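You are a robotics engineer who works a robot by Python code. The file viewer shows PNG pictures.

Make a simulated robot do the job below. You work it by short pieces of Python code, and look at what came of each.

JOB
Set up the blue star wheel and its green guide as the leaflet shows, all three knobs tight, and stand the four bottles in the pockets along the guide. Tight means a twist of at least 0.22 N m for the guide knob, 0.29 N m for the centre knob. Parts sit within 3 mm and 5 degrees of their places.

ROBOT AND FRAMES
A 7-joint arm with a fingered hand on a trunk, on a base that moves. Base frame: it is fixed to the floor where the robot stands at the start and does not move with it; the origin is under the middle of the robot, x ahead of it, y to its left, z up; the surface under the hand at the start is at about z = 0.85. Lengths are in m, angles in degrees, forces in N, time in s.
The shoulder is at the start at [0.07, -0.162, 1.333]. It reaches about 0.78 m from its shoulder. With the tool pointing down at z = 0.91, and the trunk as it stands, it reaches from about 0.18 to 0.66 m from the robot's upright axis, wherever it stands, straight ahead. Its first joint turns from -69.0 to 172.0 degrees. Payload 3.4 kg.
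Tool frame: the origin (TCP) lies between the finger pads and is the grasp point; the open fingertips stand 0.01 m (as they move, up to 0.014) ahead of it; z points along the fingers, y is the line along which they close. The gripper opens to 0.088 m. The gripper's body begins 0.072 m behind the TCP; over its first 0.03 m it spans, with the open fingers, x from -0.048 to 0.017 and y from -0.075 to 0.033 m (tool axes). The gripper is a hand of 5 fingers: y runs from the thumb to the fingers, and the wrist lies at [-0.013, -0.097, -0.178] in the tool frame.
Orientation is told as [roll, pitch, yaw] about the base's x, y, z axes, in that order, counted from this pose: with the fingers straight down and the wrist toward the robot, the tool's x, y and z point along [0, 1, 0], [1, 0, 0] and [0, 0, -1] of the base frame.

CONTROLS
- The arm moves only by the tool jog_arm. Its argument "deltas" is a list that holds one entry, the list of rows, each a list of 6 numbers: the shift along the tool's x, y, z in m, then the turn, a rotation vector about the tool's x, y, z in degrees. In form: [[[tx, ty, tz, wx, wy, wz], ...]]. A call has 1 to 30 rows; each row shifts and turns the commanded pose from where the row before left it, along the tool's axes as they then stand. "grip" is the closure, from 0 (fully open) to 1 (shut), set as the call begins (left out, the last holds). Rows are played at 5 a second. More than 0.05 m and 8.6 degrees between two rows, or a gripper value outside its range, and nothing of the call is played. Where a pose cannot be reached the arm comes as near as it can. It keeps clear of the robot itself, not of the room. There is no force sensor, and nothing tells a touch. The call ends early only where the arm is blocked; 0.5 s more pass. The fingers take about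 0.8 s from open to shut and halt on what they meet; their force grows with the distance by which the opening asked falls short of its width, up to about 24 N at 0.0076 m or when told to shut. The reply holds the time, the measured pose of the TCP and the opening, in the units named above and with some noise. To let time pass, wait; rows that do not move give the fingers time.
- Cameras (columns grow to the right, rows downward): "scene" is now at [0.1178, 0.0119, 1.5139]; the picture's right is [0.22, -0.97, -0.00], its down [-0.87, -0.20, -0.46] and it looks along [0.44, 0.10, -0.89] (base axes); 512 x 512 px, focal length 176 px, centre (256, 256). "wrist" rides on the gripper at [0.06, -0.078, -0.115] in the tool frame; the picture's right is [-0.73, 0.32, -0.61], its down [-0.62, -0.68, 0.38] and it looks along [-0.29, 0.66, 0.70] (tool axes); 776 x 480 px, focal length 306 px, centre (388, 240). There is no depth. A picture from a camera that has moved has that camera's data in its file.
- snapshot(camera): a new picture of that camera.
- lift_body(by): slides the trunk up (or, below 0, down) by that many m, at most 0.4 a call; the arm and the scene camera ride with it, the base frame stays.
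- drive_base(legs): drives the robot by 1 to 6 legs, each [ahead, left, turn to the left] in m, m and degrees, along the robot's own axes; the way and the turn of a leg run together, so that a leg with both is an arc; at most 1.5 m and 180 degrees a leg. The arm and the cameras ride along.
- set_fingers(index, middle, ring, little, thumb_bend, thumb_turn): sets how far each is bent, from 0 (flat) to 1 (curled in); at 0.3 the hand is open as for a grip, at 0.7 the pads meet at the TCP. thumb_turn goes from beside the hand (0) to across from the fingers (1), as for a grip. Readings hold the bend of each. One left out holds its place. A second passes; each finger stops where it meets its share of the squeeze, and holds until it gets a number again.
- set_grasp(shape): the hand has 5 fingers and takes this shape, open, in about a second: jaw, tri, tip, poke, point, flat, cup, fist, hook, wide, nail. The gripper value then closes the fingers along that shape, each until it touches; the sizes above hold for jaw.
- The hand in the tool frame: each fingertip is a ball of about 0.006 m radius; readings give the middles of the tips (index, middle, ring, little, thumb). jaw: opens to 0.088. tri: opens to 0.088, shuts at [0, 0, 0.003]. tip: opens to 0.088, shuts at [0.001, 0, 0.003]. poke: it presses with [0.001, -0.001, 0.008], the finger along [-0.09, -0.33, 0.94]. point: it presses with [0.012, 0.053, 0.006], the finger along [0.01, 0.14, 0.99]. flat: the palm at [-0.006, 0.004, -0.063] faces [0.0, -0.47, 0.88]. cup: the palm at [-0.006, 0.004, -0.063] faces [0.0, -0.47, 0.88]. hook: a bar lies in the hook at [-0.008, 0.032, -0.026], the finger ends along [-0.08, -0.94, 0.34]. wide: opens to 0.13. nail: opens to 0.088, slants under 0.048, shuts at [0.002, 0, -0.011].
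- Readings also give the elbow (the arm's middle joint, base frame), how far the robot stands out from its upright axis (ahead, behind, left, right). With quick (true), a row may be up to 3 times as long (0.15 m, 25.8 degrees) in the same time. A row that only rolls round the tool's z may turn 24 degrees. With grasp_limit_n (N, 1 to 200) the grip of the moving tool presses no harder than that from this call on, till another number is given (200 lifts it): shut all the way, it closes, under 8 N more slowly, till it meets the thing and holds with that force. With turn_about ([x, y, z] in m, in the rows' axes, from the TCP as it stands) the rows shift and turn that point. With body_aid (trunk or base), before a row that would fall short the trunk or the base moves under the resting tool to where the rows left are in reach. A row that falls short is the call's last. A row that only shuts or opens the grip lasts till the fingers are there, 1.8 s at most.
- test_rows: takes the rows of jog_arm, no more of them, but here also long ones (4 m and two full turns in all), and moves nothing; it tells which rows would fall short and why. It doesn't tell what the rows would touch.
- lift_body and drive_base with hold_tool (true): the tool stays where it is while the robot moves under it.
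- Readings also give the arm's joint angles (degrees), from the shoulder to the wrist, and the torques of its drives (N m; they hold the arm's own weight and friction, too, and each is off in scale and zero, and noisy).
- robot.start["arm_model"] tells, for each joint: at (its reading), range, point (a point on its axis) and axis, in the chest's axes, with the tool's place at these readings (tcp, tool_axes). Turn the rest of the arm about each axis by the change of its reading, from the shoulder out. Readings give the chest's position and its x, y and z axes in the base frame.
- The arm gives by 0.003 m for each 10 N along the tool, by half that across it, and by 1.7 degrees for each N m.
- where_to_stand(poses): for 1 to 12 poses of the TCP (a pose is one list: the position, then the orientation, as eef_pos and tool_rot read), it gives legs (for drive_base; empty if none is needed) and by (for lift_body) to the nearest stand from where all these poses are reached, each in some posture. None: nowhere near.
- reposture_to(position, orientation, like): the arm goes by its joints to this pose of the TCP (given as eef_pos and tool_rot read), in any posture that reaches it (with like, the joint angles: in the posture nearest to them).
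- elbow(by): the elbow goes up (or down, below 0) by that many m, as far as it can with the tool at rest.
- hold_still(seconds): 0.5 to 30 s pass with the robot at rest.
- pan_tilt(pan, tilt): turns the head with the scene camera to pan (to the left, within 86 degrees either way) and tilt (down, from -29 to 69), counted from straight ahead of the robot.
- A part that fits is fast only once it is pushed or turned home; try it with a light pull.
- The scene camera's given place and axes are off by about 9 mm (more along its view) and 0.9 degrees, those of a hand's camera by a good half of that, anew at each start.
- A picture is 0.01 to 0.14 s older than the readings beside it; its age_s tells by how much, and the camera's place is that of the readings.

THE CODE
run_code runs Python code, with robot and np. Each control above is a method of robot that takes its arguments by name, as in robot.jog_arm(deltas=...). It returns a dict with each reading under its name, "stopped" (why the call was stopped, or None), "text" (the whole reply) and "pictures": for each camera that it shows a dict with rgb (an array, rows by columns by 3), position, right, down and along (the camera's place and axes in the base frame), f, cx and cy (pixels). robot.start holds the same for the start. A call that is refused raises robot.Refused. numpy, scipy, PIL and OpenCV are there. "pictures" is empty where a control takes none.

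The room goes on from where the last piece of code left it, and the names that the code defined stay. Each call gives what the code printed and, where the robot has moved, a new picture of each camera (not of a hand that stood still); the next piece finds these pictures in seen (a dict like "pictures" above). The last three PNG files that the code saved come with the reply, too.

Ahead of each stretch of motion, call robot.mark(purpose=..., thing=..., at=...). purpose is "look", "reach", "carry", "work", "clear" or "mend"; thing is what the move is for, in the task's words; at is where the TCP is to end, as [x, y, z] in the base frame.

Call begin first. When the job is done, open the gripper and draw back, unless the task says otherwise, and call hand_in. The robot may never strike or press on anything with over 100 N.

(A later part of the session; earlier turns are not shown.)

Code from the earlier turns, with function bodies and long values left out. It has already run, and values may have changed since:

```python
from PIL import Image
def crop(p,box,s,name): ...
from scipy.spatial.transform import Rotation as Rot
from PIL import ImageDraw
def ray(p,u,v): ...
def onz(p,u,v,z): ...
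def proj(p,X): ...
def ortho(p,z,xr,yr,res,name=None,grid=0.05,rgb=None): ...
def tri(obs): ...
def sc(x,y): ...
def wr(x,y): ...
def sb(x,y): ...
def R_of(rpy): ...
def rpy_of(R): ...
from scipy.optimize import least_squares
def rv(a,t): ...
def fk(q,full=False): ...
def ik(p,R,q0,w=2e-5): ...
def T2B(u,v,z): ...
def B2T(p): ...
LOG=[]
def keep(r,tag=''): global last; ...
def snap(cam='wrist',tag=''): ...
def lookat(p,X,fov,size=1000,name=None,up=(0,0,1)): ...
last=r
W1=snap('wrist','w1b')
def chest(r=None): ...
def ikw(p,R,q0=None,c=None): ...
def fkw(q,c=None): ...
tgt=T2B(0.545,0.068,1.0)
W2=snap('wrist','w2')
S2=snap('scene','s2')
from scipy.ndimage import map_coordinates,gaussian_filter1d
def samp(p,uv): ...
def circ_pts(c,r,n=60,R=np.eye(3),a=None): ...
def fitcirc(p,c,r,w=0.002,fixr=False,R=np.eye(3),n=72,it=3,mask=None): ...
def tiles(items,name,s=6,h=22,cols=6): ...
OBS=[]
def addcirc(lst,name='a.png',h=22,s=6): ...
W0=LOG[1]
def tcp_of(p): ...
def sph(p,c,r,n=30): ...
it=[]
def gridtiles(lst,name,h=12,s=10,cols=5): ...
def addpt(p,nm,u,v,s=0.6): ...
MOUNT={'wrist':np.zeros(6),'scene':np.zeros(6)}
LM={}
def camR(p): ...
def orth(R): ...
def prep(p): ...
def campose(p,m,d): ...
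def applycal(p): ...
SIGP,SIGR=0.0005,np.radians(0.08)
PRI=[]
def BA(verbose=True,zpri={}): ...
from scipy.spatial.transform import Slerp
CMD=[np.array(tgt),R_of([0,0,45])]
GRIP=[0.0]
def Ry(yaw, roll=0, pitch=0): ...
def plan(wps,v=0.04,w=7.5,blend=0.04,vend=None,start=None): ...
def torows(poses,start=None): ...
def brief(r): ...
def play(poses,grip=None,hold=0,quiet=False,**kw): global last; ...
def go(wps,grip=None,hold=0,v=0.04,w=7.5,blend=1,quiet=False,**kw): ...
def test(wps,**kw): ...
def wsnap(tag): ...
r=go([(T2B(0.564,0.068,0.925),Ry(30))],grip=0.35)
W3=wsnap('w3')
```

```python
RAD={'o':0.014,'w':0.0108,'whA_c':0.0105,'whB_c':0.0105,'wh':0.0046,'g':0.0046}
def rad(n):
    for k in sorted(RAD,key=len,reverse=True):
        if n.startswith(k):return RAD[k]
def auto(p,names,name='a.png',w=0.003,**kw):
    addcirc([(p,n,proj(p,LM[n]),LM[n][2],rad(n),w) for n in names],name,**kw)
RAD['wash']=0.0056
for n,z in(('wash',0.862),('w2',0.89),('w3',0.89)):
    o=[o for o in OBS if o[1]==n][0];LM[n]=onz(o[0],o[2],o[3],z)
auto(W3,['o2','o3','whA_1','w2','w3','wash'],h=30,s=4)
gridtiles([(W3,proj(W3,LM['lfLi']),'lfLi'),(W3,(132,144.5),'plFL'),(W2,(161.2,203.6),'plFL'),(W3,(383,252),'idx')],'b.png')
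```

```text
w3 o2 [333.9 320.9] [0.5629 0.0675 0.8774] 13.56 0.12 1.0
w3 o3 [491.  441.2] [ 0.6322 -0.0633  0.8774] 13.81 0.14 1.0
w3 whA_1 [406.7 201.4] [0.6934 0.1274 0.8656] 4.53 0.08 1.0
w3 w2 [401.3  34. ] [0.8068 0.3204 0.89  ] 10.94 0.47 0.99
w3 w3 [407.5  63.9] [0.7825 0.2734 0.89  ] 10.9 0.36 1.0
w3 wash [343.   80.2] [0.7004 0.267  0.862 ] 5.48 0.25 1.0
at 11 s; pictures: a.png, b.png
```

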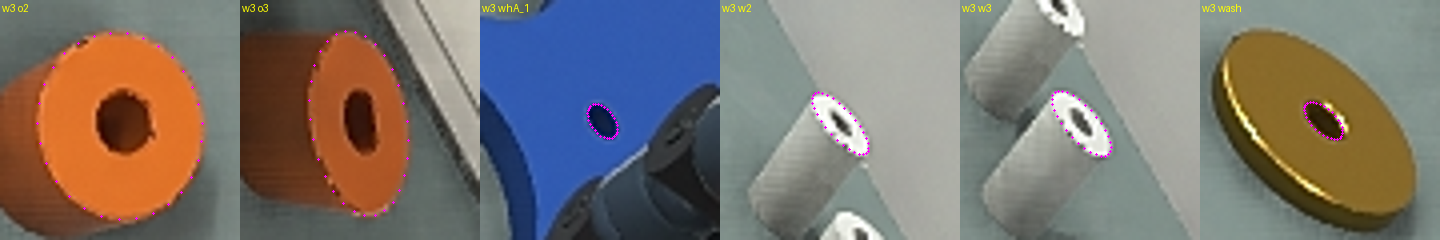

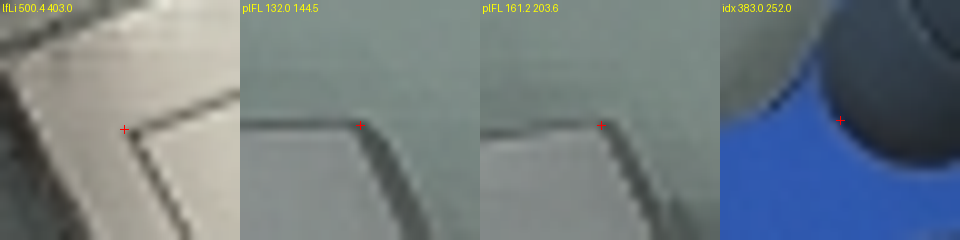

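```python
addpt(W3,'lfLi',501.3,403.3);addpt(W3,'plFL',132.3,144.6);addpt(W2,'plFL',161.7,203.4)
def nominal():
    T=[];Rs=[]
    for p in LOG:
        if p['cam']=='wrist':
            prep(p);t,R=tcp_of(p);T.append(R.T@(p['pos0']-t));Rs.append(R.T@p['R0'])
    return np.mean(T,0),orth(np.mean(Rs,0)),np.std(T,0)
NT,NR,sd_=nominal();print(NT,sd_,NR)
tipc=NR.T@(np.array([0.006,0.042,0.003])-NT)
def tipres(m):
    X=Rot.from_rotvec(m[3:]).as_matrix().T@(tipc-m[:3])
    return ((X[:2]/X[2]-tipc[:2]/tipc[2])*306-[-0.5,0])/1.5
import re
def BA(verbose=True,only=None):
    pics=[];[pics.append(o[0]) for o in OBS if not any(o[0] is q for q in pics)]
    for p in pics:prep(p)
    names=sorted({o[1] for o in OBS});cnt={n:sum(o[1]==n for o in OBS) for n in names}
    names=[n for n in names if cnt[n]>1]
    ob=[o for o in OBS if o[1] in names]
    for n in names:
        if n not in LM: LM[n]=tri([(o[0],o[2],o[3]) for o in ob if o[1]==n])[0]
    pi=np.array([next(i for i,q in enumerate(pics) if q is o[0]) for o in ob]);li=np.array([names.index(o[1]) for o in ob])
    uv=np.array([o[2:4] for o in ob]);sg=np.array([o[4] for o in ob])
    F=np.array([[p['f'],p['cx'],p['cy']] for p in pics])[pi]
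    n=len(pics);isw=np.array([p['cam']=='wrist' for p in pics])
    P0=np.array([p['pos0'] for p in pics]);R0s=np.array([p['R0'] for p in pics]);PV=np.array([p['eef_pos'] if p['cam']=='wrist' else p['pos0'] for p in pics])
    x0=np.r_[MOUNT['wrist'],MOUNT['scene'],np.concatenate([p['d'] for p in pics]),np.concatenate([LM[k] for k in names])]
    def f(x):
        D=x[12:12+6*n].reshape(n,6);L=x[12+6*n:].reshape(-1,3)
        M=np.where(isw[:,None],x[:6],x[6:12])
        Rd=Rot.from_rotvec(D[:,3:]).as_matrix()
        R=Rd@R0s@Rot.from_rotvec(M[:,3:]).as_matrix()
        t=PV+np.einsum('nij,nj->ni',Rd,P0+np.einsum('nij,nj->ni',R0s,M[:,:3])-PV)+D[:,:3]
        Xc=np.einsum('ni,nij->nj',L[li]-t[pi],R[pi])
        e=(Xc[:,:2]/Xc[:,2:]*F[:,:1]+F[:,1:]-uv)/sg[:,None]
        Ld=dict(zip(names,L))
        ex=[g(Ld) for g in PRI]
        return np.r_[e.ravel(),x[:3]/0.003,x[3:6]/np.radians(0.35),x[6:9]/0.006,x[9:12]/np.radians(0.6),tipres(x[:6]),(D[:,:3]/SIGP).ravel(),(D[:,3:]/SIGR).ravel(),np.concatenate(ex) if ex else []]
    s=least_squares(f,x0,x_scale=1e-3,loss='soft_l1',f_scale=2.5,max_nfev=20);x=s.x
    MOUNT['wrist']=x[:6];MOUNT['scene']=x[6:12]
    for i,p in enumerate(pics):p['d']=x[12+6*i:18+6*i]
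    for k,L in zip(names,x[12+6*n:].reshape(-1,3)):LM[k]=L
    for p in LOG:applycal(p)
    C=np.linalg.inv(s.jac.T@s.jac);sd=np.sqrt(np.diag(C))
    e=s.fun[:2*len(ob)].reshape(-1,2)*sg[:,None]
    for c,o in(('wrist',0),('scene',6)):print(c,(x[o:o+3]*1e3).round(2),np.degrees(x[o+3:o+6]).round(2),'sd',(sd[o:o+3]*1e3).round(2),np.degrees(sd[o+3:o+6]).round(2))
    print('rms px',np.sqrt((e**2).mean()).round(2),'bad',[(o[0]['tag'],o[1],ee.round(1)) for o,ee in zip(ob,e) if np.abs(ee).max()>3*o[4]])
    if verbose:
        for p in pics[-5:]:print(p['tag'],(p['d'][:3]*1e3).round(2),np.degrees(p['d'][3:]).round(2))
        for i,k in enumerate(names):
            if only is None or re.match(only,k):print(k,cnt[k],B2T(LM[k]).round(4),(sd[12+6*n+3*i:15+6*n+3*i]*1e3).round(1))
BA()
def cylov(p,c,r,hs): return [proj(p,circ_pts(c-[0,0,h],r,40)) for h in hs]
tiles([(W3,proj(W3,LM['o2']-[0,0,0.01]),cylov(W3,LM['o2'],0.0137,[0,0.02]),'o2 20'),(W3,proj(W3,LM['o3']-[0,0,0.01]),cylov(W3,LM['o3'],0.0137,[0,0.02]),'o3 20'),(W3,proj(W3,LM['w3']-[0,0,0.02]),cylov(W3,LM['w3'],0.0107,[0,0.035]),'w3 35')],'a.png',h=36,s=7)
```

```text
[ 0.06002142 -0.07733152 -0.11504808] [0.00092783 0.00056663 0.00081063] [[-0.72617317 -0.6236379  -0.28939299]
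 [ 0.32346314 -0.68134162  0.65661648]
 [-0.60666641  0.3832093   0.69649587]]
wrist [ 0.73  1.2  -0.44] [ 0.39 -0.17  0.02] sd [0.93 1.04 2.71] [0.24 0.17 0.11]
scene [0. 0. 0.] [-0. -0.  0.] sd [6. 6. 6.] [0.6 0.6 0.6]
rms px 0.1 bad []
w1b [0.19 0.04 0.17] [ 0.02 -0.03  0.  ]
start [-0.16  0.01 -0.03] [0.   0.02 0.01]
w2 [ 0.32 -0.14 -0.15] [-0.   -0.   -0.03]
w3 [-0.35  0.09  0.01] [-0.    0.01  0.04]
gR1 2 [ 0.6297 -0.2579  0.8627] [3.1 1.3 3.3]
gR2 2 [ 0.4844 -0.3541  0.8691] [2.8 1.2 3.3]
lfLi 3 [ 0.6749 -0.0635  0.8678] [3.2 1.3 3.1]
o2 3 [0.5639 0.0673 0.8773] [2.5 1.3 3. ]
o3 3 [ 0.6334 -0.0641  0.8773] [2.9 1.2 3. ]
plFL 2 [0.5109 0.2025 0.8634] [2.  2.8 4.4]
plFR 2 [ 0.5161 -0.1927  0.8626] [2.6 1.3 3.5]
w2 2 [0.813  0.3242 0.8888] [5.1 5.5 3.9]
w3 2 [0.7871 0.2758 0.8893] [4.8 4.5 3.8]
wash 2 [0.7033 0.2686 0.8613] [3.7 4.1 4. ]
whA_1 3 [0.6948 0.1274 0.8659] [3.1 1.9 3.1]
whA_2 2 [0.6975 0.055  0.8659] [3.1 1.6 3.1]
whA_3 2 [0.7702 0.0573 0.8659] [3.5 1.8 3.1]
at 11 s; pictures: a.png
```

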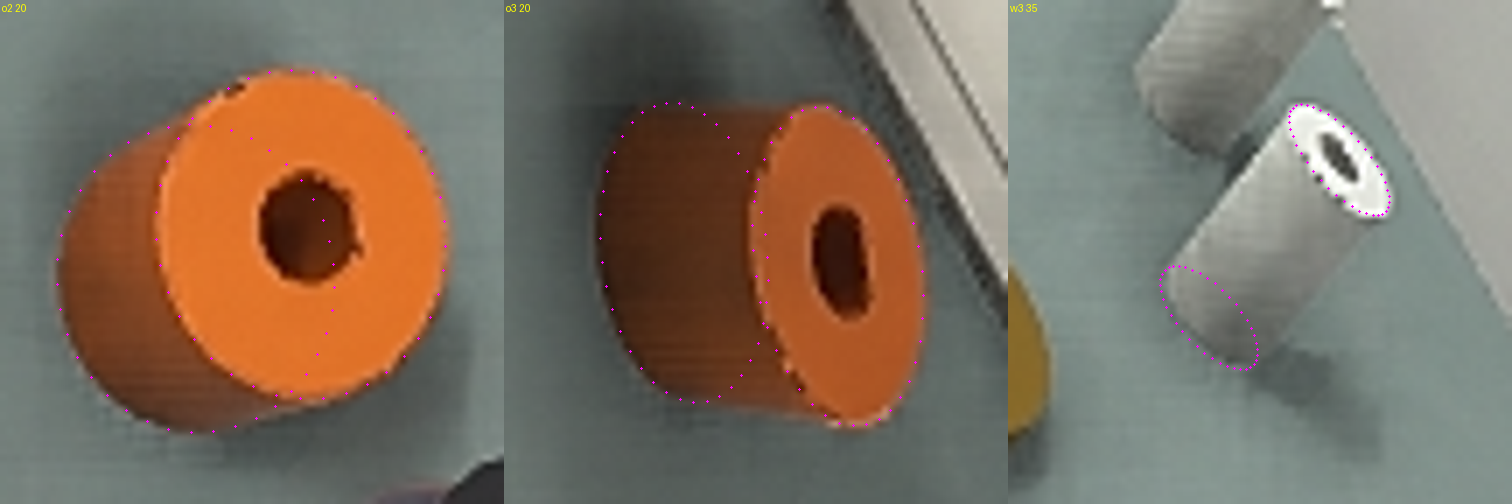

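```python
g=LM['o2'].copy();g[2]=0.8725
r=go([(g,None)],v=0.025)
r=play([],grip=1.0,hold=1,grasp_limit_n=12);print(r['fingertips'],r['bend'])
W4=wsnap('w4')
crop(W4,(300,200,480,380),6,'a.png')
```

```text
t 12.0 stop None T [0.5644 0.0677 0.8741] err mm [0.5 0.4 1.6] rot [-0.2, 0.0, 45.0] w 0.0582 q [64.3, 28.5, -106.1, 69.6, 46.9, -23.6, 42.0] tq [10.97, 1.44, 4.46, 1.1, -0.19, 0.35, 0.05]
t 13.9 stop None T [0.5644 0.0673 0.8743] err mm [0.5 0.  1.8] rot [-0.2, 0.0, 45.0] w 0.0195 q [64.2, 28.5, -106.0, 69.7, 46.8, -23.7, 42.1] tq [11.11, 1.08, 4.28, 0.79, -0.13, 0.45, 0.02]
[[0.0065, 0.0144, 0.0033], [-0.0077, 0.0147, 0.0033], [-0.0208, -0.0066, -0.0481], [-0.0296, -0.0071, -0.0526], [-0.0005, -0.0194, 0.0023]] [0.63, 0.62, 0.96, 0.97, 0.59, 1.0]
at 14 s; pictures: scene, wrist, a.png
```

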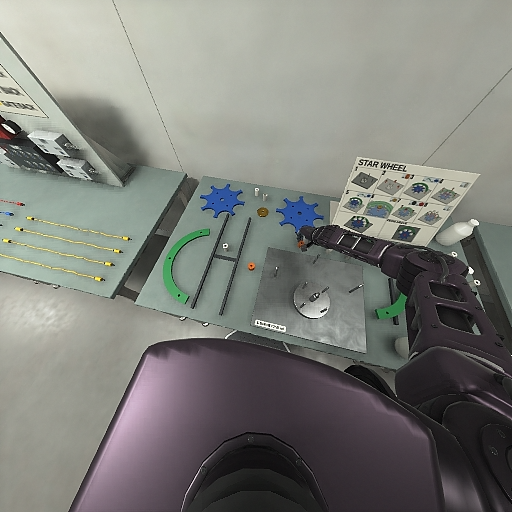

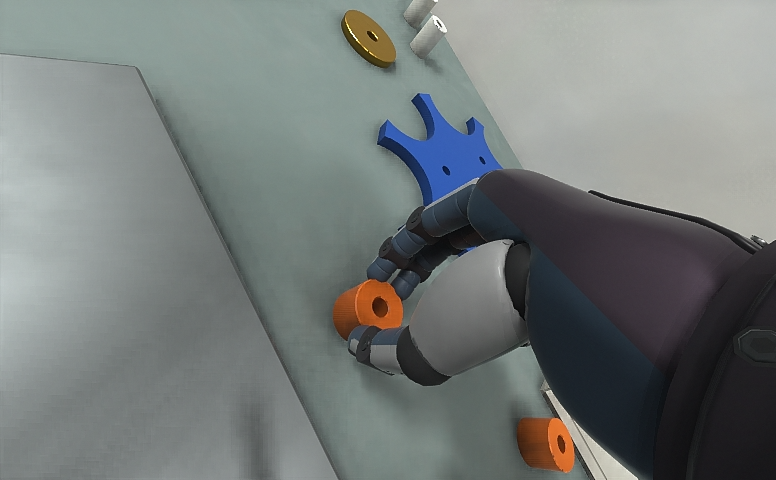

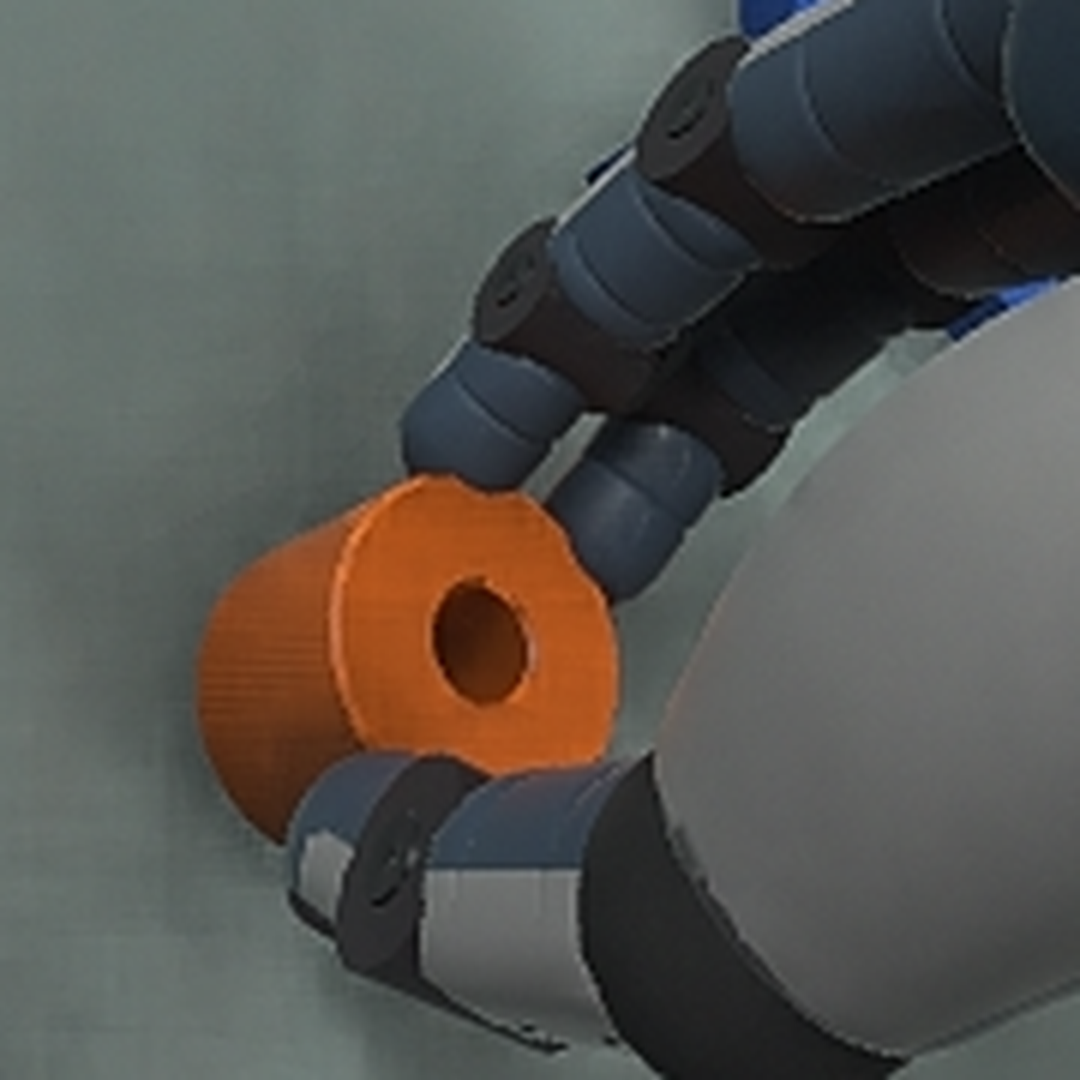

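```python
auto(W4,['o3','whA_1','w3','wash'],h=30,s=4,name='b.png')
addpt(W4,'plFL',137.2,66.8,1.0)
BA(only='o|pl')
def tool_of(p):
    prep(p);R=p['R0']@NR.T;return p['pos0']-R@NT,R
c,rr,e,fr=fitcirc(W4,onz(W4,380,306.5,LM['o2'][2]),0.0137,0.002);print(B2T(c),rr,e)
c2,rr2,e,fr=fitcirc(W4,c,0.0046,0.002);print(B2T(c2),rr2,e)
it=[]
for p in(W2,W3,W4):
    t,R=tool_of(p);print(B2T(t).round(4))
    cc=t+R@p['fingertips'][0];it.append((p,proj(p,cc),[sph(p,t+R@f,0.006) for f in np.array(p['fingertips'])]+(cylov(p,c,rr,[0,0.02]) if p is W4 else []),'i'))
t,R=tool_of(W4);print(R.T@(c-t))
it.append((W4,proj(W4,t+R@W4['fingertips'][4]),[sph(p,t+R@f,0.006) for f in np.array(p['fingertips'])]+cylov(p,c,rr,[0,0.02]),'t'))
tiles(it,'a.png',s=8,h=40,cols=2)
```

```text
w4 o3 [561.4 444.2] [ 0.6298 -0.0604  0.8773] 13.77 0.18 1.0
w4 whA_1 [446.4 170.6] [0.6901 0.1283 0.8659] 4.46 0.12 1.0
w4 w3 [441.7  24.7] [0.7857 0.275  0.8893] 8.11 0.44 0.92
w4 wash [372.   36.1] [0.6999 0.2686 0.8613] 5.2 0.28 1.0
wrist [1.32 1.08 2.23] [ 0.4  -0.29  0.06] sd [0.9  0.98 2.64] [0.22 0.15 0.11]
scene [-0.  0.  0.] [-0.  0. -0.] sd [6. 6. 6.] [0.6 0.6 0.6]
rms px 0.2 bad []
w1b [ 0.23 -0.15  0.14] [-0.   -0.03 -0.01]
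start [-0.18  0.01 -0.05] [-0.    0.02  0.01]
w2 [ 0.09  0.14 -0.25] [ 0.01  0.02 -0.02]
w3 [-0.85  0.54 -0.36] [0.03 0.05 0.02]
w4 [ 0.63 -0.56  0.55] [-0.03 -0.04  0.01]
o2 3 [0.5666 0.068  0.8732] [2.3 1.2 2.6]
o3 4 [ 0.6366 -0.0644  0.8732] [2.6 1.2 2.6]
plFL 3 [0.512  0.2025 0.8633] [1.9 1.9 2.9]
plFR 2 [ 0.5177 -0.1932  0.8612] [2.5 1.2 3.5]
[0.56020099 0.06480787 0.87323957] 0.013926270445249429 0.0001373687627122715
[0.56016484 0.0649574  0.87323957] 0.004626503293048982 7.79614606800697e-05
[0.5456 0.0678 1.0006]
[0.5657 0.0671 0.9262]
[0.5632 0.0674 0.8735]
[-0.0007475  -0.00394316  0.00029746]
at 14 s; pictures: b.png, a.png
```

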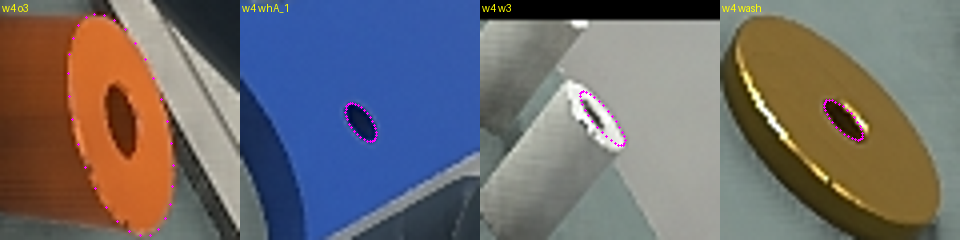

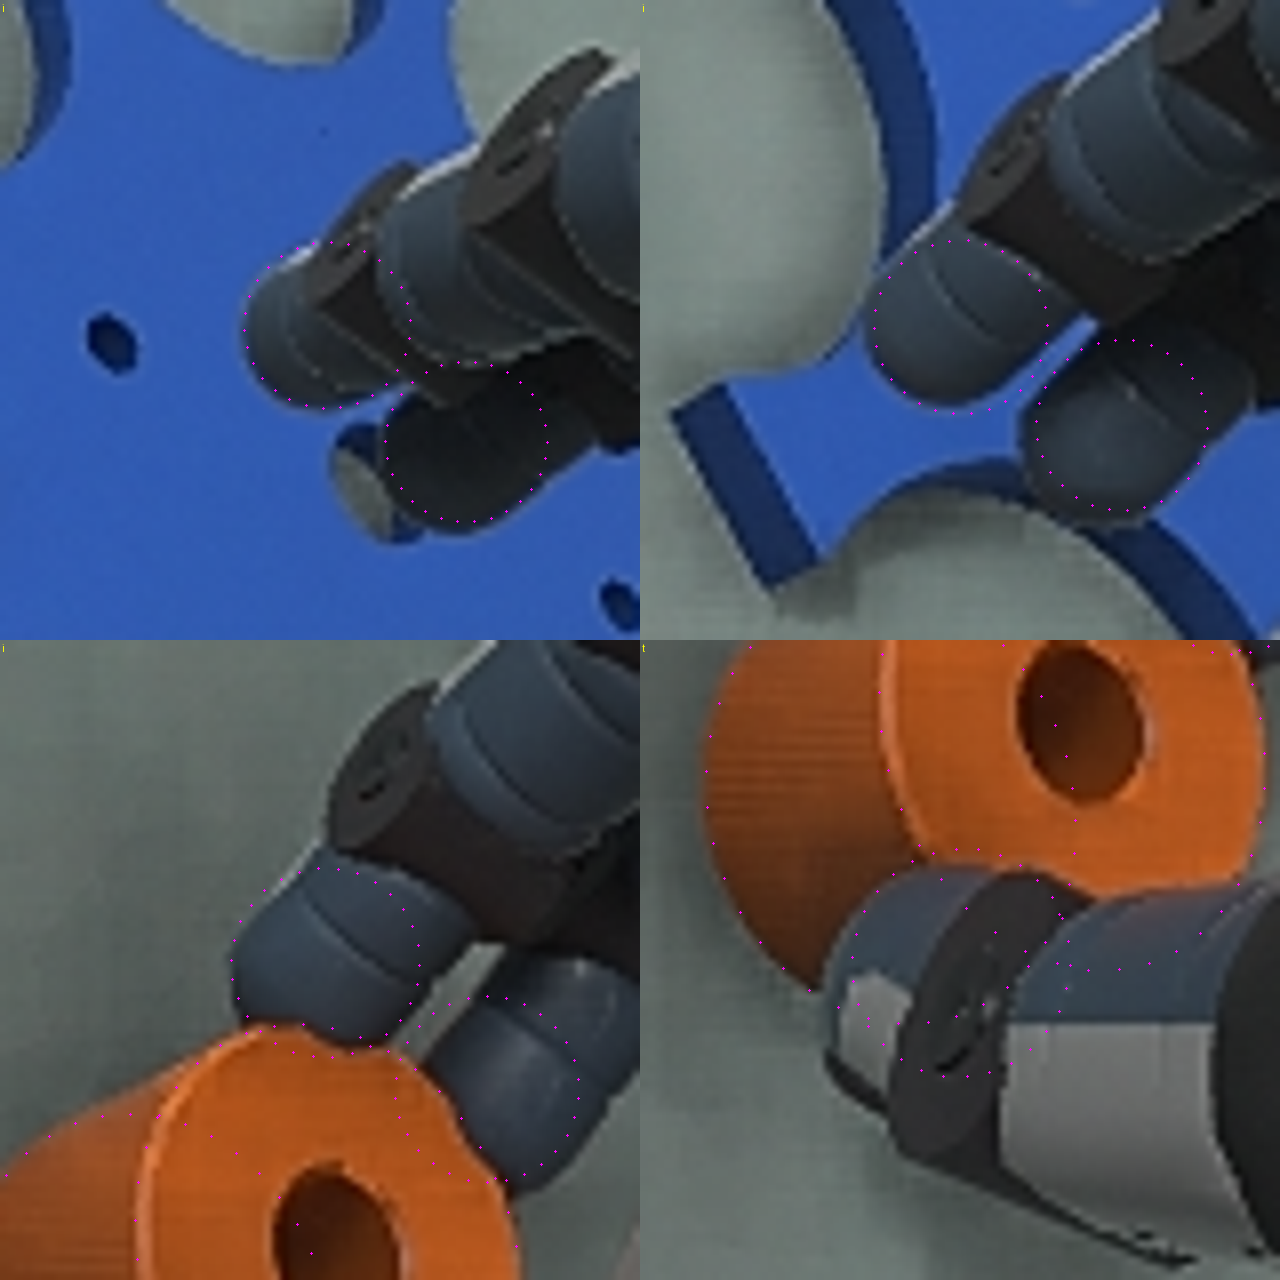

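```python
OBS[:]=[o for o in OBS if not(o[0] is W4 and o[1]=='w3')]
robot.mark(purpose='mend',thing='orange spacer',at=list(T2B(0.564,0.0673,0.8665)))
r=play([],grip=0.58,hold=1)
r=go([(T2B(0.564,0.0673,0.8665),None)],v=0.01)
r=play([],grip=1.0,hold=1);print(r['fingertips'],r['bend'])
W5=wsnap('w5')
crop(W5,(300,200,480,380),6,'a.png')
```

```text
t 15.0 stop None T [0.5643 0.0675 0.8744] err mm [0.4 0.1 1.9] rot [-0.2, 0.0, 45.0] w 0.0359 q [64.2, 28.5, -106.0, 69.7, 46.8, -23.7, 42.1] tq [11.36, 1.22, 4.19, 0.87, -0.13, 0.4, 0.01]
t 15.7 stop None T [0.5653 0.0677 0.8683] err mm [1.3 0.4 1.8] rot [-0.1, 0.0, 45.0] w 0.0359 q [63.6, 27.7, -106.2, 68.0, 47.2, -22.7, 41.5] tq [10.94, 0.87, 4.14, 0.8, -0.19, 0.43, 0.02]
t 17.2 stop None T [0.5652 0.0673 0.8681] err mm [1.2 0.  1.6] rot [-0.2, 0.0, 45.0] w 0.02 q [63.6, 27.8, -106.2, 68.0, 47.2, -22.7, 41.5] tq [11.36, 0.78, 4.24, 0.95, -0.14, 0.43, 0.02]
[[0.0078, 0.014, 0.0039], [-0.0077, 0.016, 0.0036], [-0.021, -0.0065, -0.05], [-0.0304, -0.0067, -0.0551], [0.0003, -0.016, 0.002]] [0.62, 0.61, 0.98, 0.99, 0.61, 1.0]
at 17 s; pictures: scene, wrist, a.png
```

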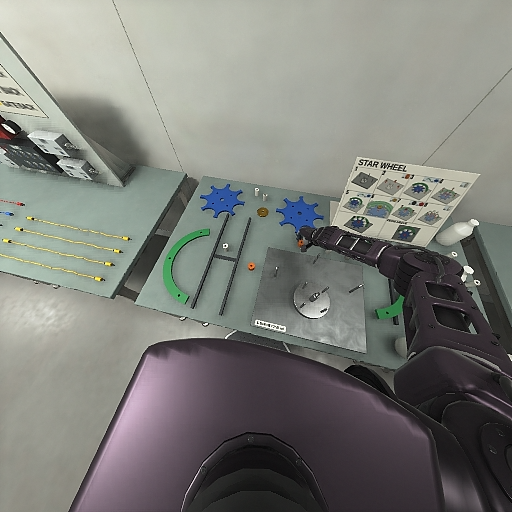

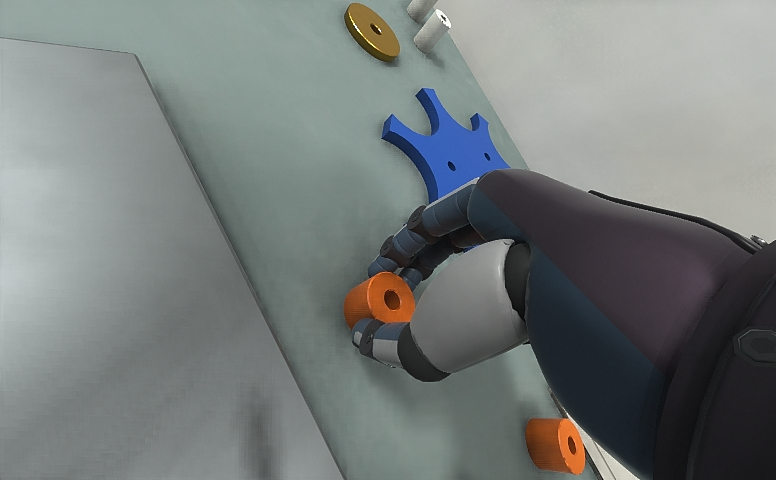

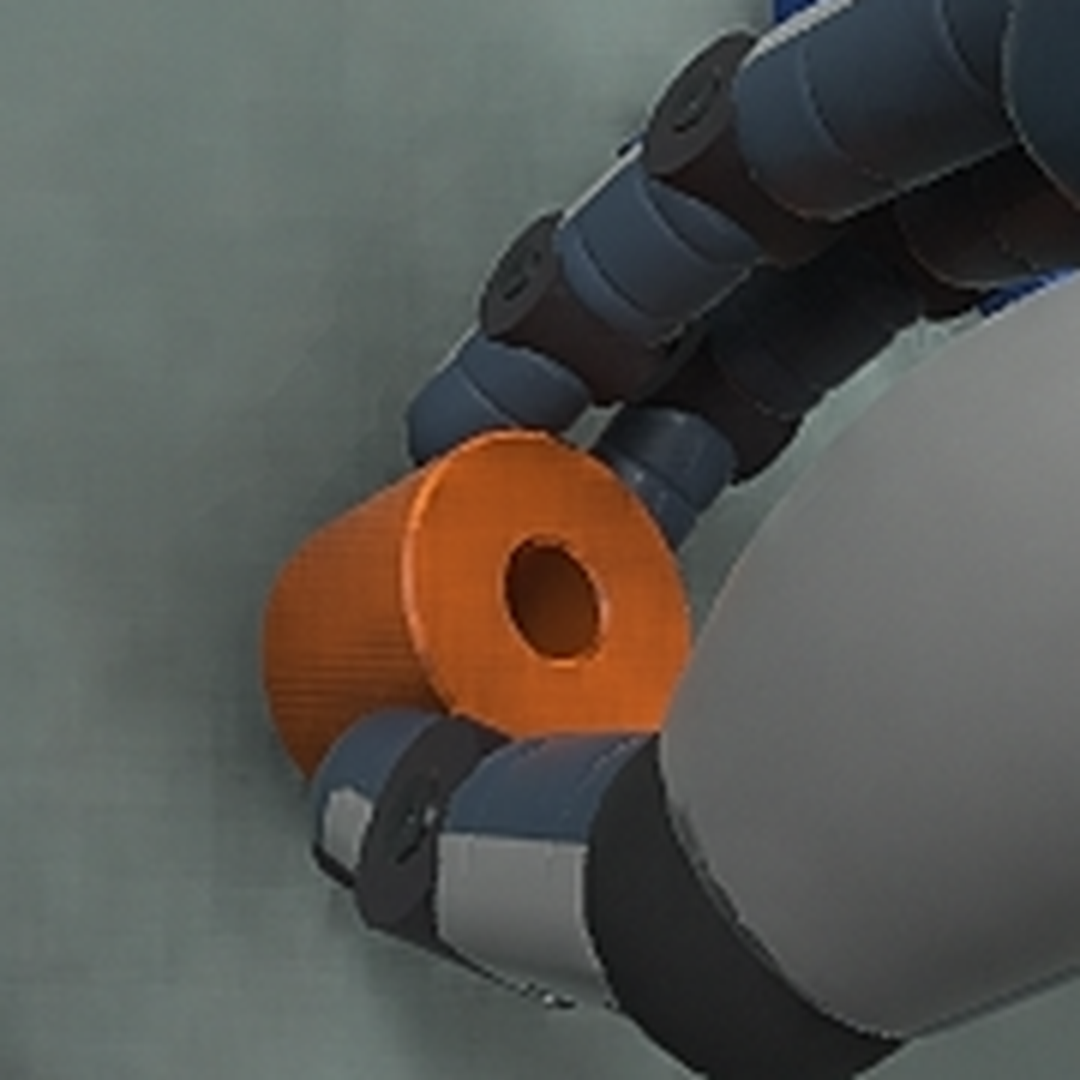

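```python
auto(W5,['o3','whA_1','whA_2','wash'],h=30,s=4,name='b.png')
def rebase(p):
    # the eef reading and the camera's pose carry separate noise: take their mean
    if p['cam']!='wrist' or p.get('reb'):return
    prep(p);t1,R1=tcp_of(p);t2,R2=tool_of(p);p['raw']=(p['pos0'].copy(),p['R0'].copy())
    t=(t1+t2)/2;R=orth(R1+R2);p['pos0']=t+R@NT;p['R0']=R@NR;p['reb']=True
for p in LOG:
    if p['cam']=='wrist':
        t1,R1=tcp_of(p);t2,R2=tool_of(p);print(p['tag'],(R1.T@(t2-t1)*1e3).round(1),np.degrees(Rot.from_matrix(R1.T@R2).as_rotvec()).round(2))
b=onz(W1,69.6,252.5,0.861);print(B2T(b))
for z in(0.92,0.93,0.94):print(z,B2T(onz(W1,55.8,213.8,z)),B2T(onz(W1,141.6,441.8,z)))
crop(S2,(250,235,380,350),9,'a.png')
```

```text
w5 o3 [571.8 445.4] [ 0.6354 -0.0635  0.8732] 13.94 0.19 1.0
w5 whA_1 [451.7 166.3] [0.6975 0.1286 0.8614] 4.56 0.13 1.0
w5 whA_2 [497.8 244.8] [0.7003 0.0551 0.8614] 4.39 0.42 0.92
w5 wash [375.1  29.1] [0.7039 0.2694 0.8586] 5.05 0.25 1.0
start [ 0.4 -0.8  0.6] [-0.07 -0.26 -0.06]
w1 [ 0.8  0.5 -0.5] [0.01 0.05 0.05]
w1b [0.2 0.  1.1] [0.12 0.12 0.05]
w2 [ 0.3  0.5 -1.1] [-0.02  0.07 -0.03]
w3 [-1.7 -0.2 -0.1] [-0.04  0.01  0.  ]
w4 [ 0.7 -0.9  0.8] [ 0.04  0.17 -0.1 ]
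w5 [-0.4 -1.   1.3] [ 0.01  0.1  -0.01]
[0.48373672 0.00629097 0.861     ]
0.92 [0.48916399 0.01522914 0.92      ] [ 0.39023205 -0.14489808  0.92      ]
0.93 [0.48640108 0.01093466 0.93      ] [ 0.39057025 -0.14417322  0.93      ]
0.94 [0.48363816 0.00664017 0.94      ] [ 0.39090845 -0.14344836  0.94      ]
at 17 s; pictures: b.png, a.png
```

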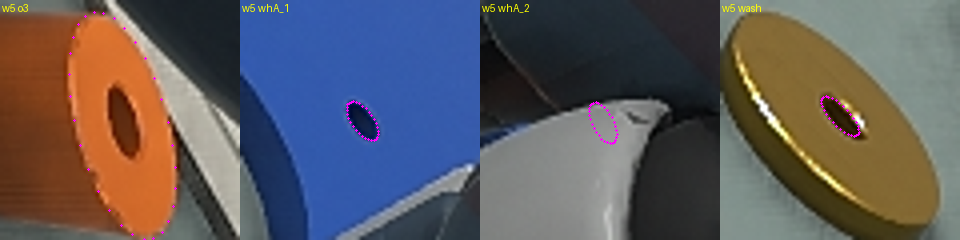

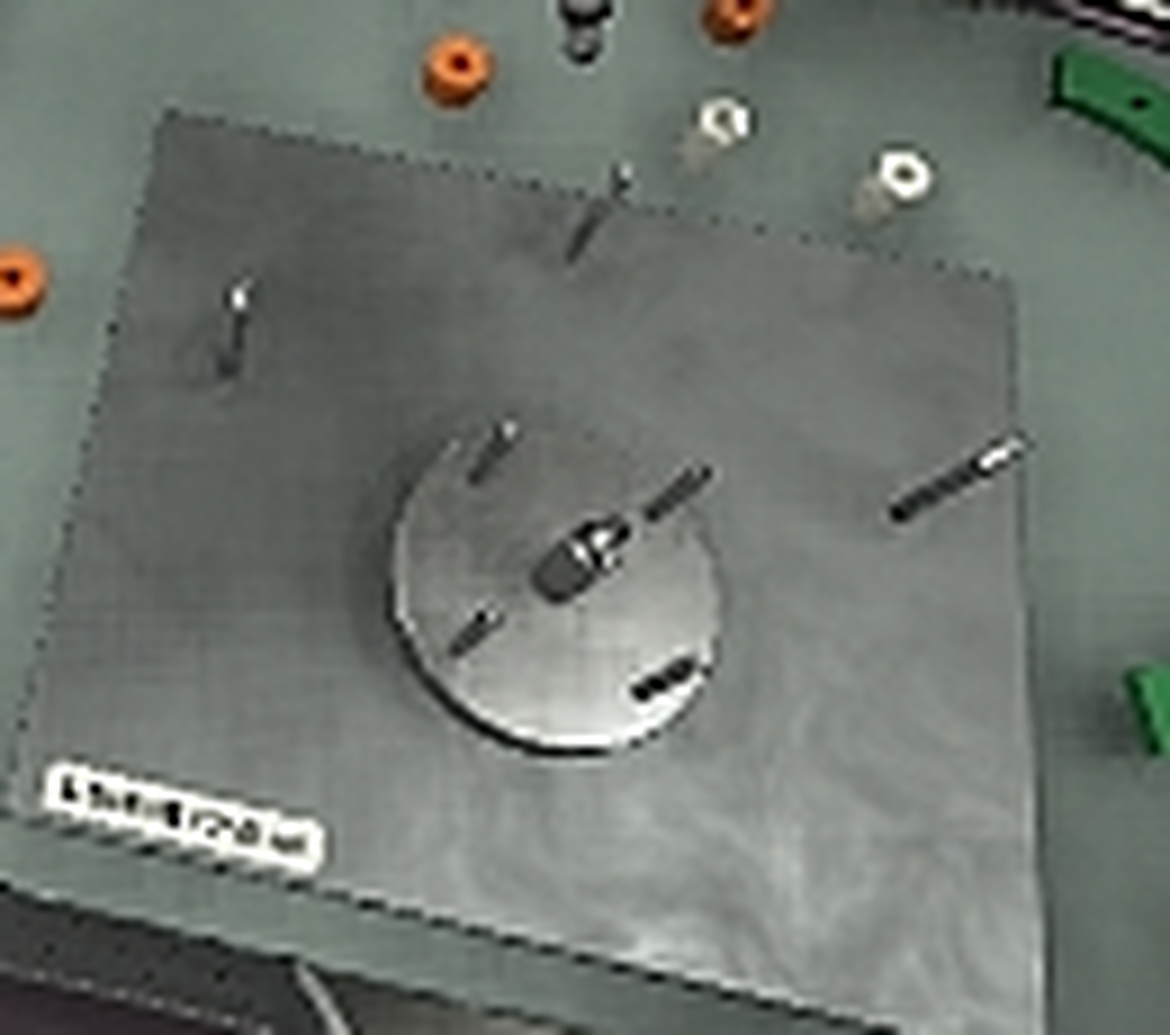

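```python
OBS[:]=[o for o in OBS if not(o[0] is W5 and o[1]=='whA_2')]
for p in LOG:rebase(p)
_ws=wsnap
def wsnap(tag):
    p=snap('wrist',tag);p['cmd']=(CMD[0].copy(),CMD[1].copy());rebase(p);return applycal(p)
robot.mark(purpose='carry',thing='orange spacer',at=list(T2B(0.484,0.006,0.885)))
r=go([(T2B(0.56,0.064,0.92),None),(T2B(0.535,0.045,0.982),None),(T2B(0.484,0.006,0.982),Ry(30))])
W6=wsnap('w6')
crop(W6,(260,220,460,420),6,'a.png')
```

```text
t 19.3 stop None T [0.483  0.0062 0.982 ] err mm [-1.   0.2 -0. ] rot [-0.2, 0.0, 45.0] w 0.0195 q [72.5, 54.2, -103.1, 109.1, 41.2, -38.7, 47.9] tq [9.36, 1.62, 4.68, 1.22, -0.14, 0.47, -0.03]
at 19 s; pictures: scene, wrist, a.png
```

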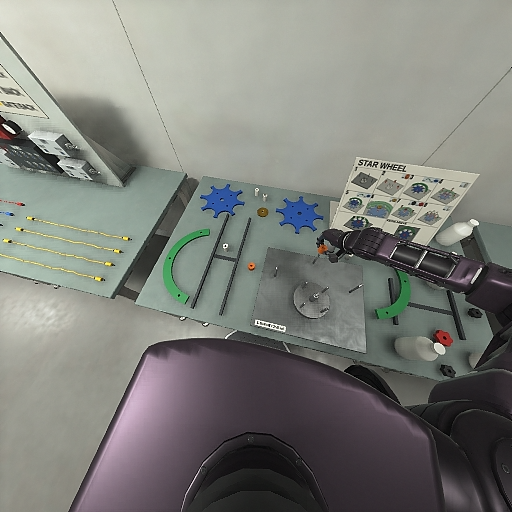

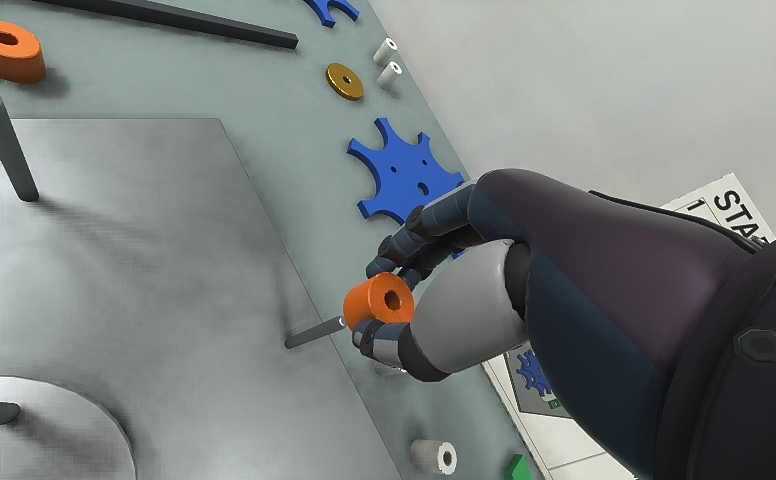

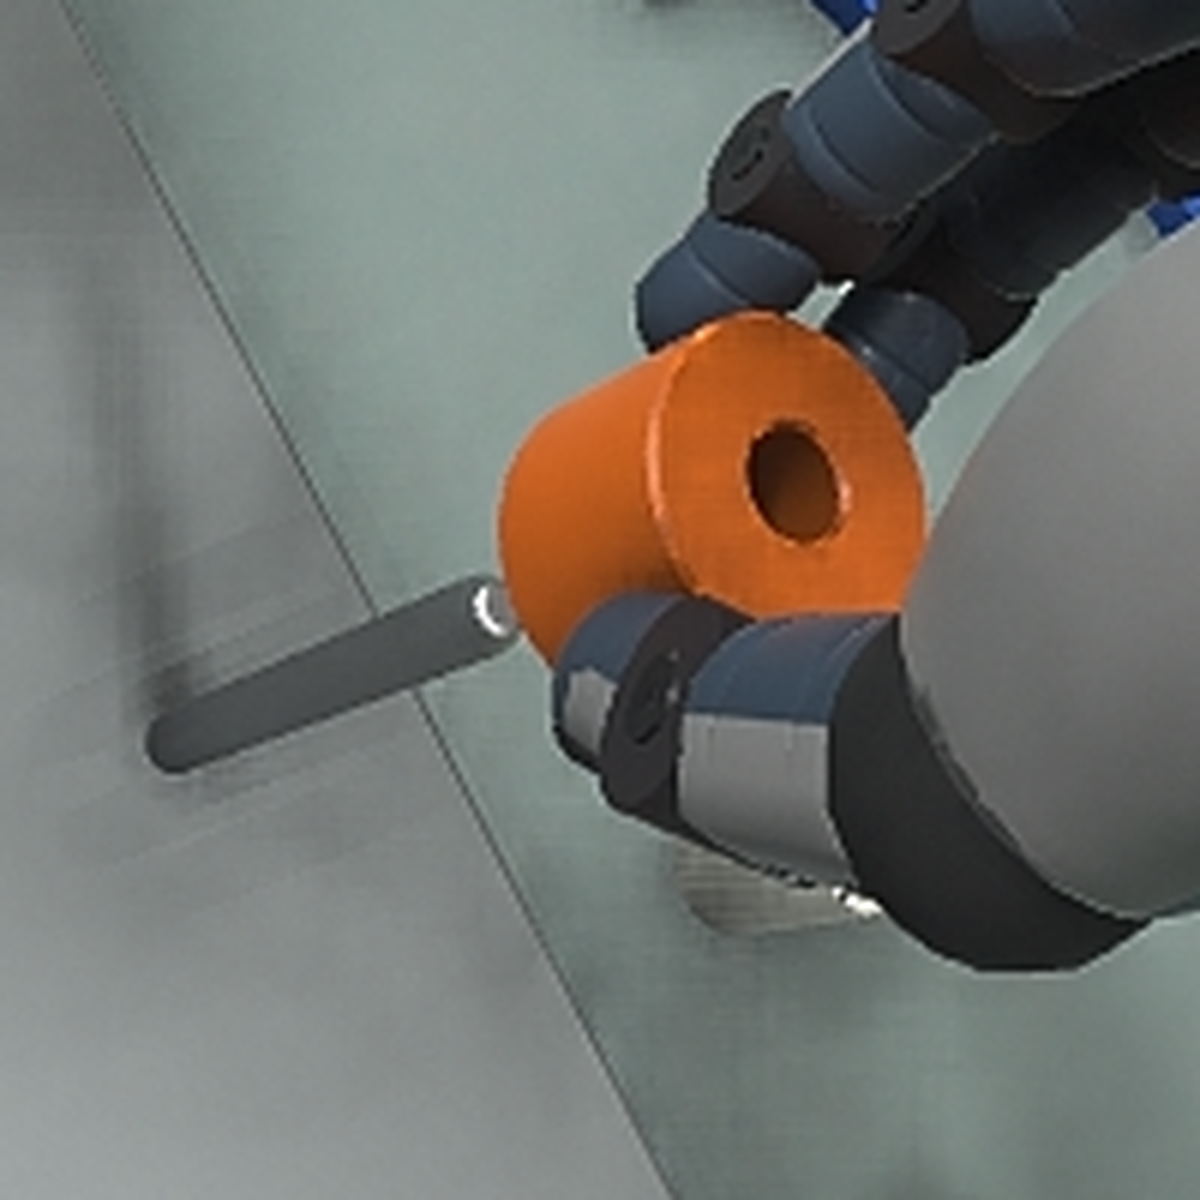

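```python
auto(W6,['whA_1','whA_c','wash','w2','w3'] if 'whA_c' in LM else ['whA_1','wash','w2','w3'],h=20,s=5,name='b.png')
addcirc([(W6,'whA_c',(423.5,189),0.861,0.0105,0.003),(W6,'w5',(448,458),0.888,0.0108,0.003)],'c.png')
addpt(W6,'plFL',219.6,118.3,1.0)
def frame(ax):
    ax=ax/np.linalg.norm(ax);e1=np.cross(ax,[0,1,0.]);e1/=np.linalg.norm(e1);return np.c_[e1,np.cross(ax,e1),ax]
def cyl_edges(p,top,ax,r,h,parts='tbs',n=48,ref=None):
    # points and tangents of the visible edges of a cylinder; ax points up
    F=frame(ax);v=F.T@(p['position']-top);a0=np.arctan2(v[1],v[0]);da=np.arccos(min(1,r/np.hypot(v[0],v[1])))
    P=[];T=[]
    def arc(c,a,rr): P.append(c+rr*(np.cos(a)[:,None]*F[:,0]+np.sin(a)[:,None]*F[:,1]));T.append(-np.sin(a)[:,None]*F[:,0]+np.cos(a)[:,None]*F[:,1])
    if 't' in parts: arc(top,a0+np.linspace(0,2*np.pi,n,endpoint=False),r)
    if 'f' in parts: arc(top,a0+np.linspace(da,2*np.pi-da,n//2),r)
    if 'b' in parts: arc(top-F[:,2]*h,a0+np.linspace(-da,da,n//2),r)
    if 's' in parts:
        for sg in(1,-1):
            a=a0+sg*da;s=np.linspace(0.08,0.92,n//3)
            P.append(top+r*(np.cos(a)*F[:,0]+np.sin(a)*F[:,1])-s[:,None]*h*F[:,2]);T.append(np.tile(F[:,2],(len(s),1)))
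    if 'h' in parts: arc(top,a0+np.linspace(0,2*np.pi,n//2,endpoint=False),ref)
    return np.vstack(P),np.vstack(T)
def edgefit(pics,model,x0,ws=(4,2.5,1.5,1.5),prior=None,mask=None,gmin=3,chan=None,fs=0.3):
    x=np.array(x0,float);pics=pics if isinstance(pics,list) else [pics]
    for w in ws:
        dat=[]
        for p in pics:
            P,T=model(p,x);uv=proj(p,P);t=proj(p,P+T*1e-4)-uv;t/=np.linalg.norm(t,axis=1)[:,None]+1e-12;N=np.c_[-t[:,1],t[:,0]]
            s=np.arange(-w-1,w+1.01,0.1)
            pr=sum(samp(p,uv[:,None]+N[:,None]*s[None,:,None]+t[:,None]*k) for k in(-0.7,0,0.7))/3
            if chan is not None: pr=chan(pr)
            g=np.linalg.norm(gaussian_filter1d(pr,4,axis=1,order=1,mode='nearest'),axis=2)[:,10:-10]*10;s=s[10:-10]
            j=g.argmax(1);ok=(j>0)&(j<len(s)-1)&(g.max(1)>gmin)&(uv[:,0]>3)&(uv[:,0]<2*p['cx']-3)&(uv[:,1]>3)&(uv[:,1]<2*p['cy']-3)&((P-p['position'])@p['along']>0.02)
            if mask is not None: ok&=mask(p,uv)
            dat.append((uv+N*s[j][:,None],N,ok))
        def f(y):
            e=[((proj(p,model(p,y)[0])-E)*N).sum(1)[ok] for p,(E,N,ok) in zip(pics,dat)]
            return np.concatenate(e+([prior(y)*fs*0.5] if prior else []))
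        s_=least_squares(f,x,loss='cauchy',f_scale=fs if w<3 else 2*fs,x_scale=1e-3);x=s_.x
    n=sum(d[2].sum() for d in dat)
    try: sd=np.sqrt(np.diag(np.linalg.inv(s_.jac.T@s_.jac)))*0.3
    except Exception: sd=x*np.nan
    return x,dict(n=int(n),med=round(float(np.median(np.abs(s_.fun[:n]))),2),sd=sd,dat=dat)
UP=np.array([0,0,1.])
# the orange spacer's size from the static views
mod=lambda p,x:cyl_edges(p,x[:3],UP,x[3],x[4],'fbsh',ref=x[5])
for nm,ps in(('o2',[W1,W2,W3]),('o3',[W1,W2,W3,W4,W5])):
    x,i=edgefit(ps,mod,np.r_[LM[nm],0.014,0.02,0.0046]);print(nm,B2T(x[:3]).round(4),(x[3:]*1e3).round(2),i['n'],i['med'])
# the stud in each view
stud=lambda p,x:cyl_edges(p,np.array([x[0],x[1],x[2]]),UP,x[3],x[2]-x[4],'fbs')
s0=T2B(0.4837,0.0063,0.94);it=[]
for p in(W1,W6):
    x,i=edgefit(p,stud,np.r_[s0,0.004,0.861],prior=lambda y:np.array([(y[4]-0.861)/1e-4]),ws=(5,3,2,1.5));print(B2T(x[:3]).round(4),x[3:].round(4),i['n'],i['med'])
    it.append((p,proj(p,x[:3]-[0,0,0.035]),[proj(p,stud(p,x)[0])],''))
tiles(it,'a.png',h=40,s=8)
```

```text
w6 whA_1 [393.7 169.6] [0.6995 0.1279 0.8614] 4.46 0.22 1.0
w6 wash [346.4  80. ] [0.706  0.2692 0.8586] 5.36 0.31 1.0
w6 w2 [391.4  43.9] [0.8152 0.3247 0.8863] 11.21 0.43 1.0
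w6 w3 [396.   67.7] [0.7886 0.2752 0.8873] 11.16 0.44 0.99
w6 whA_c [423.4 188.9] [0.7382 0.0926 0.861 ] 10.45 0.22 0.99
w6 w5 [447.4 458.1] [ 0.5457 -0.1362  0.888 ] 10.67 0.21 1.0
o2 [0.5668 0.068  0.873 ] [13.76 20.72  4.56] 293 0.19
o3 [ 0.6367 -0.0644  0.8733] [13.67 21.26  4.56] 502 0.21
[0.4834 0.0056 0.9386] [0.0039 0.861 ] 79 0.11
[0.484  0.0037 0.9357] [0.004 0.861] 73 0.1
at 19 s; pictures: b.png, c.png, a.png
```

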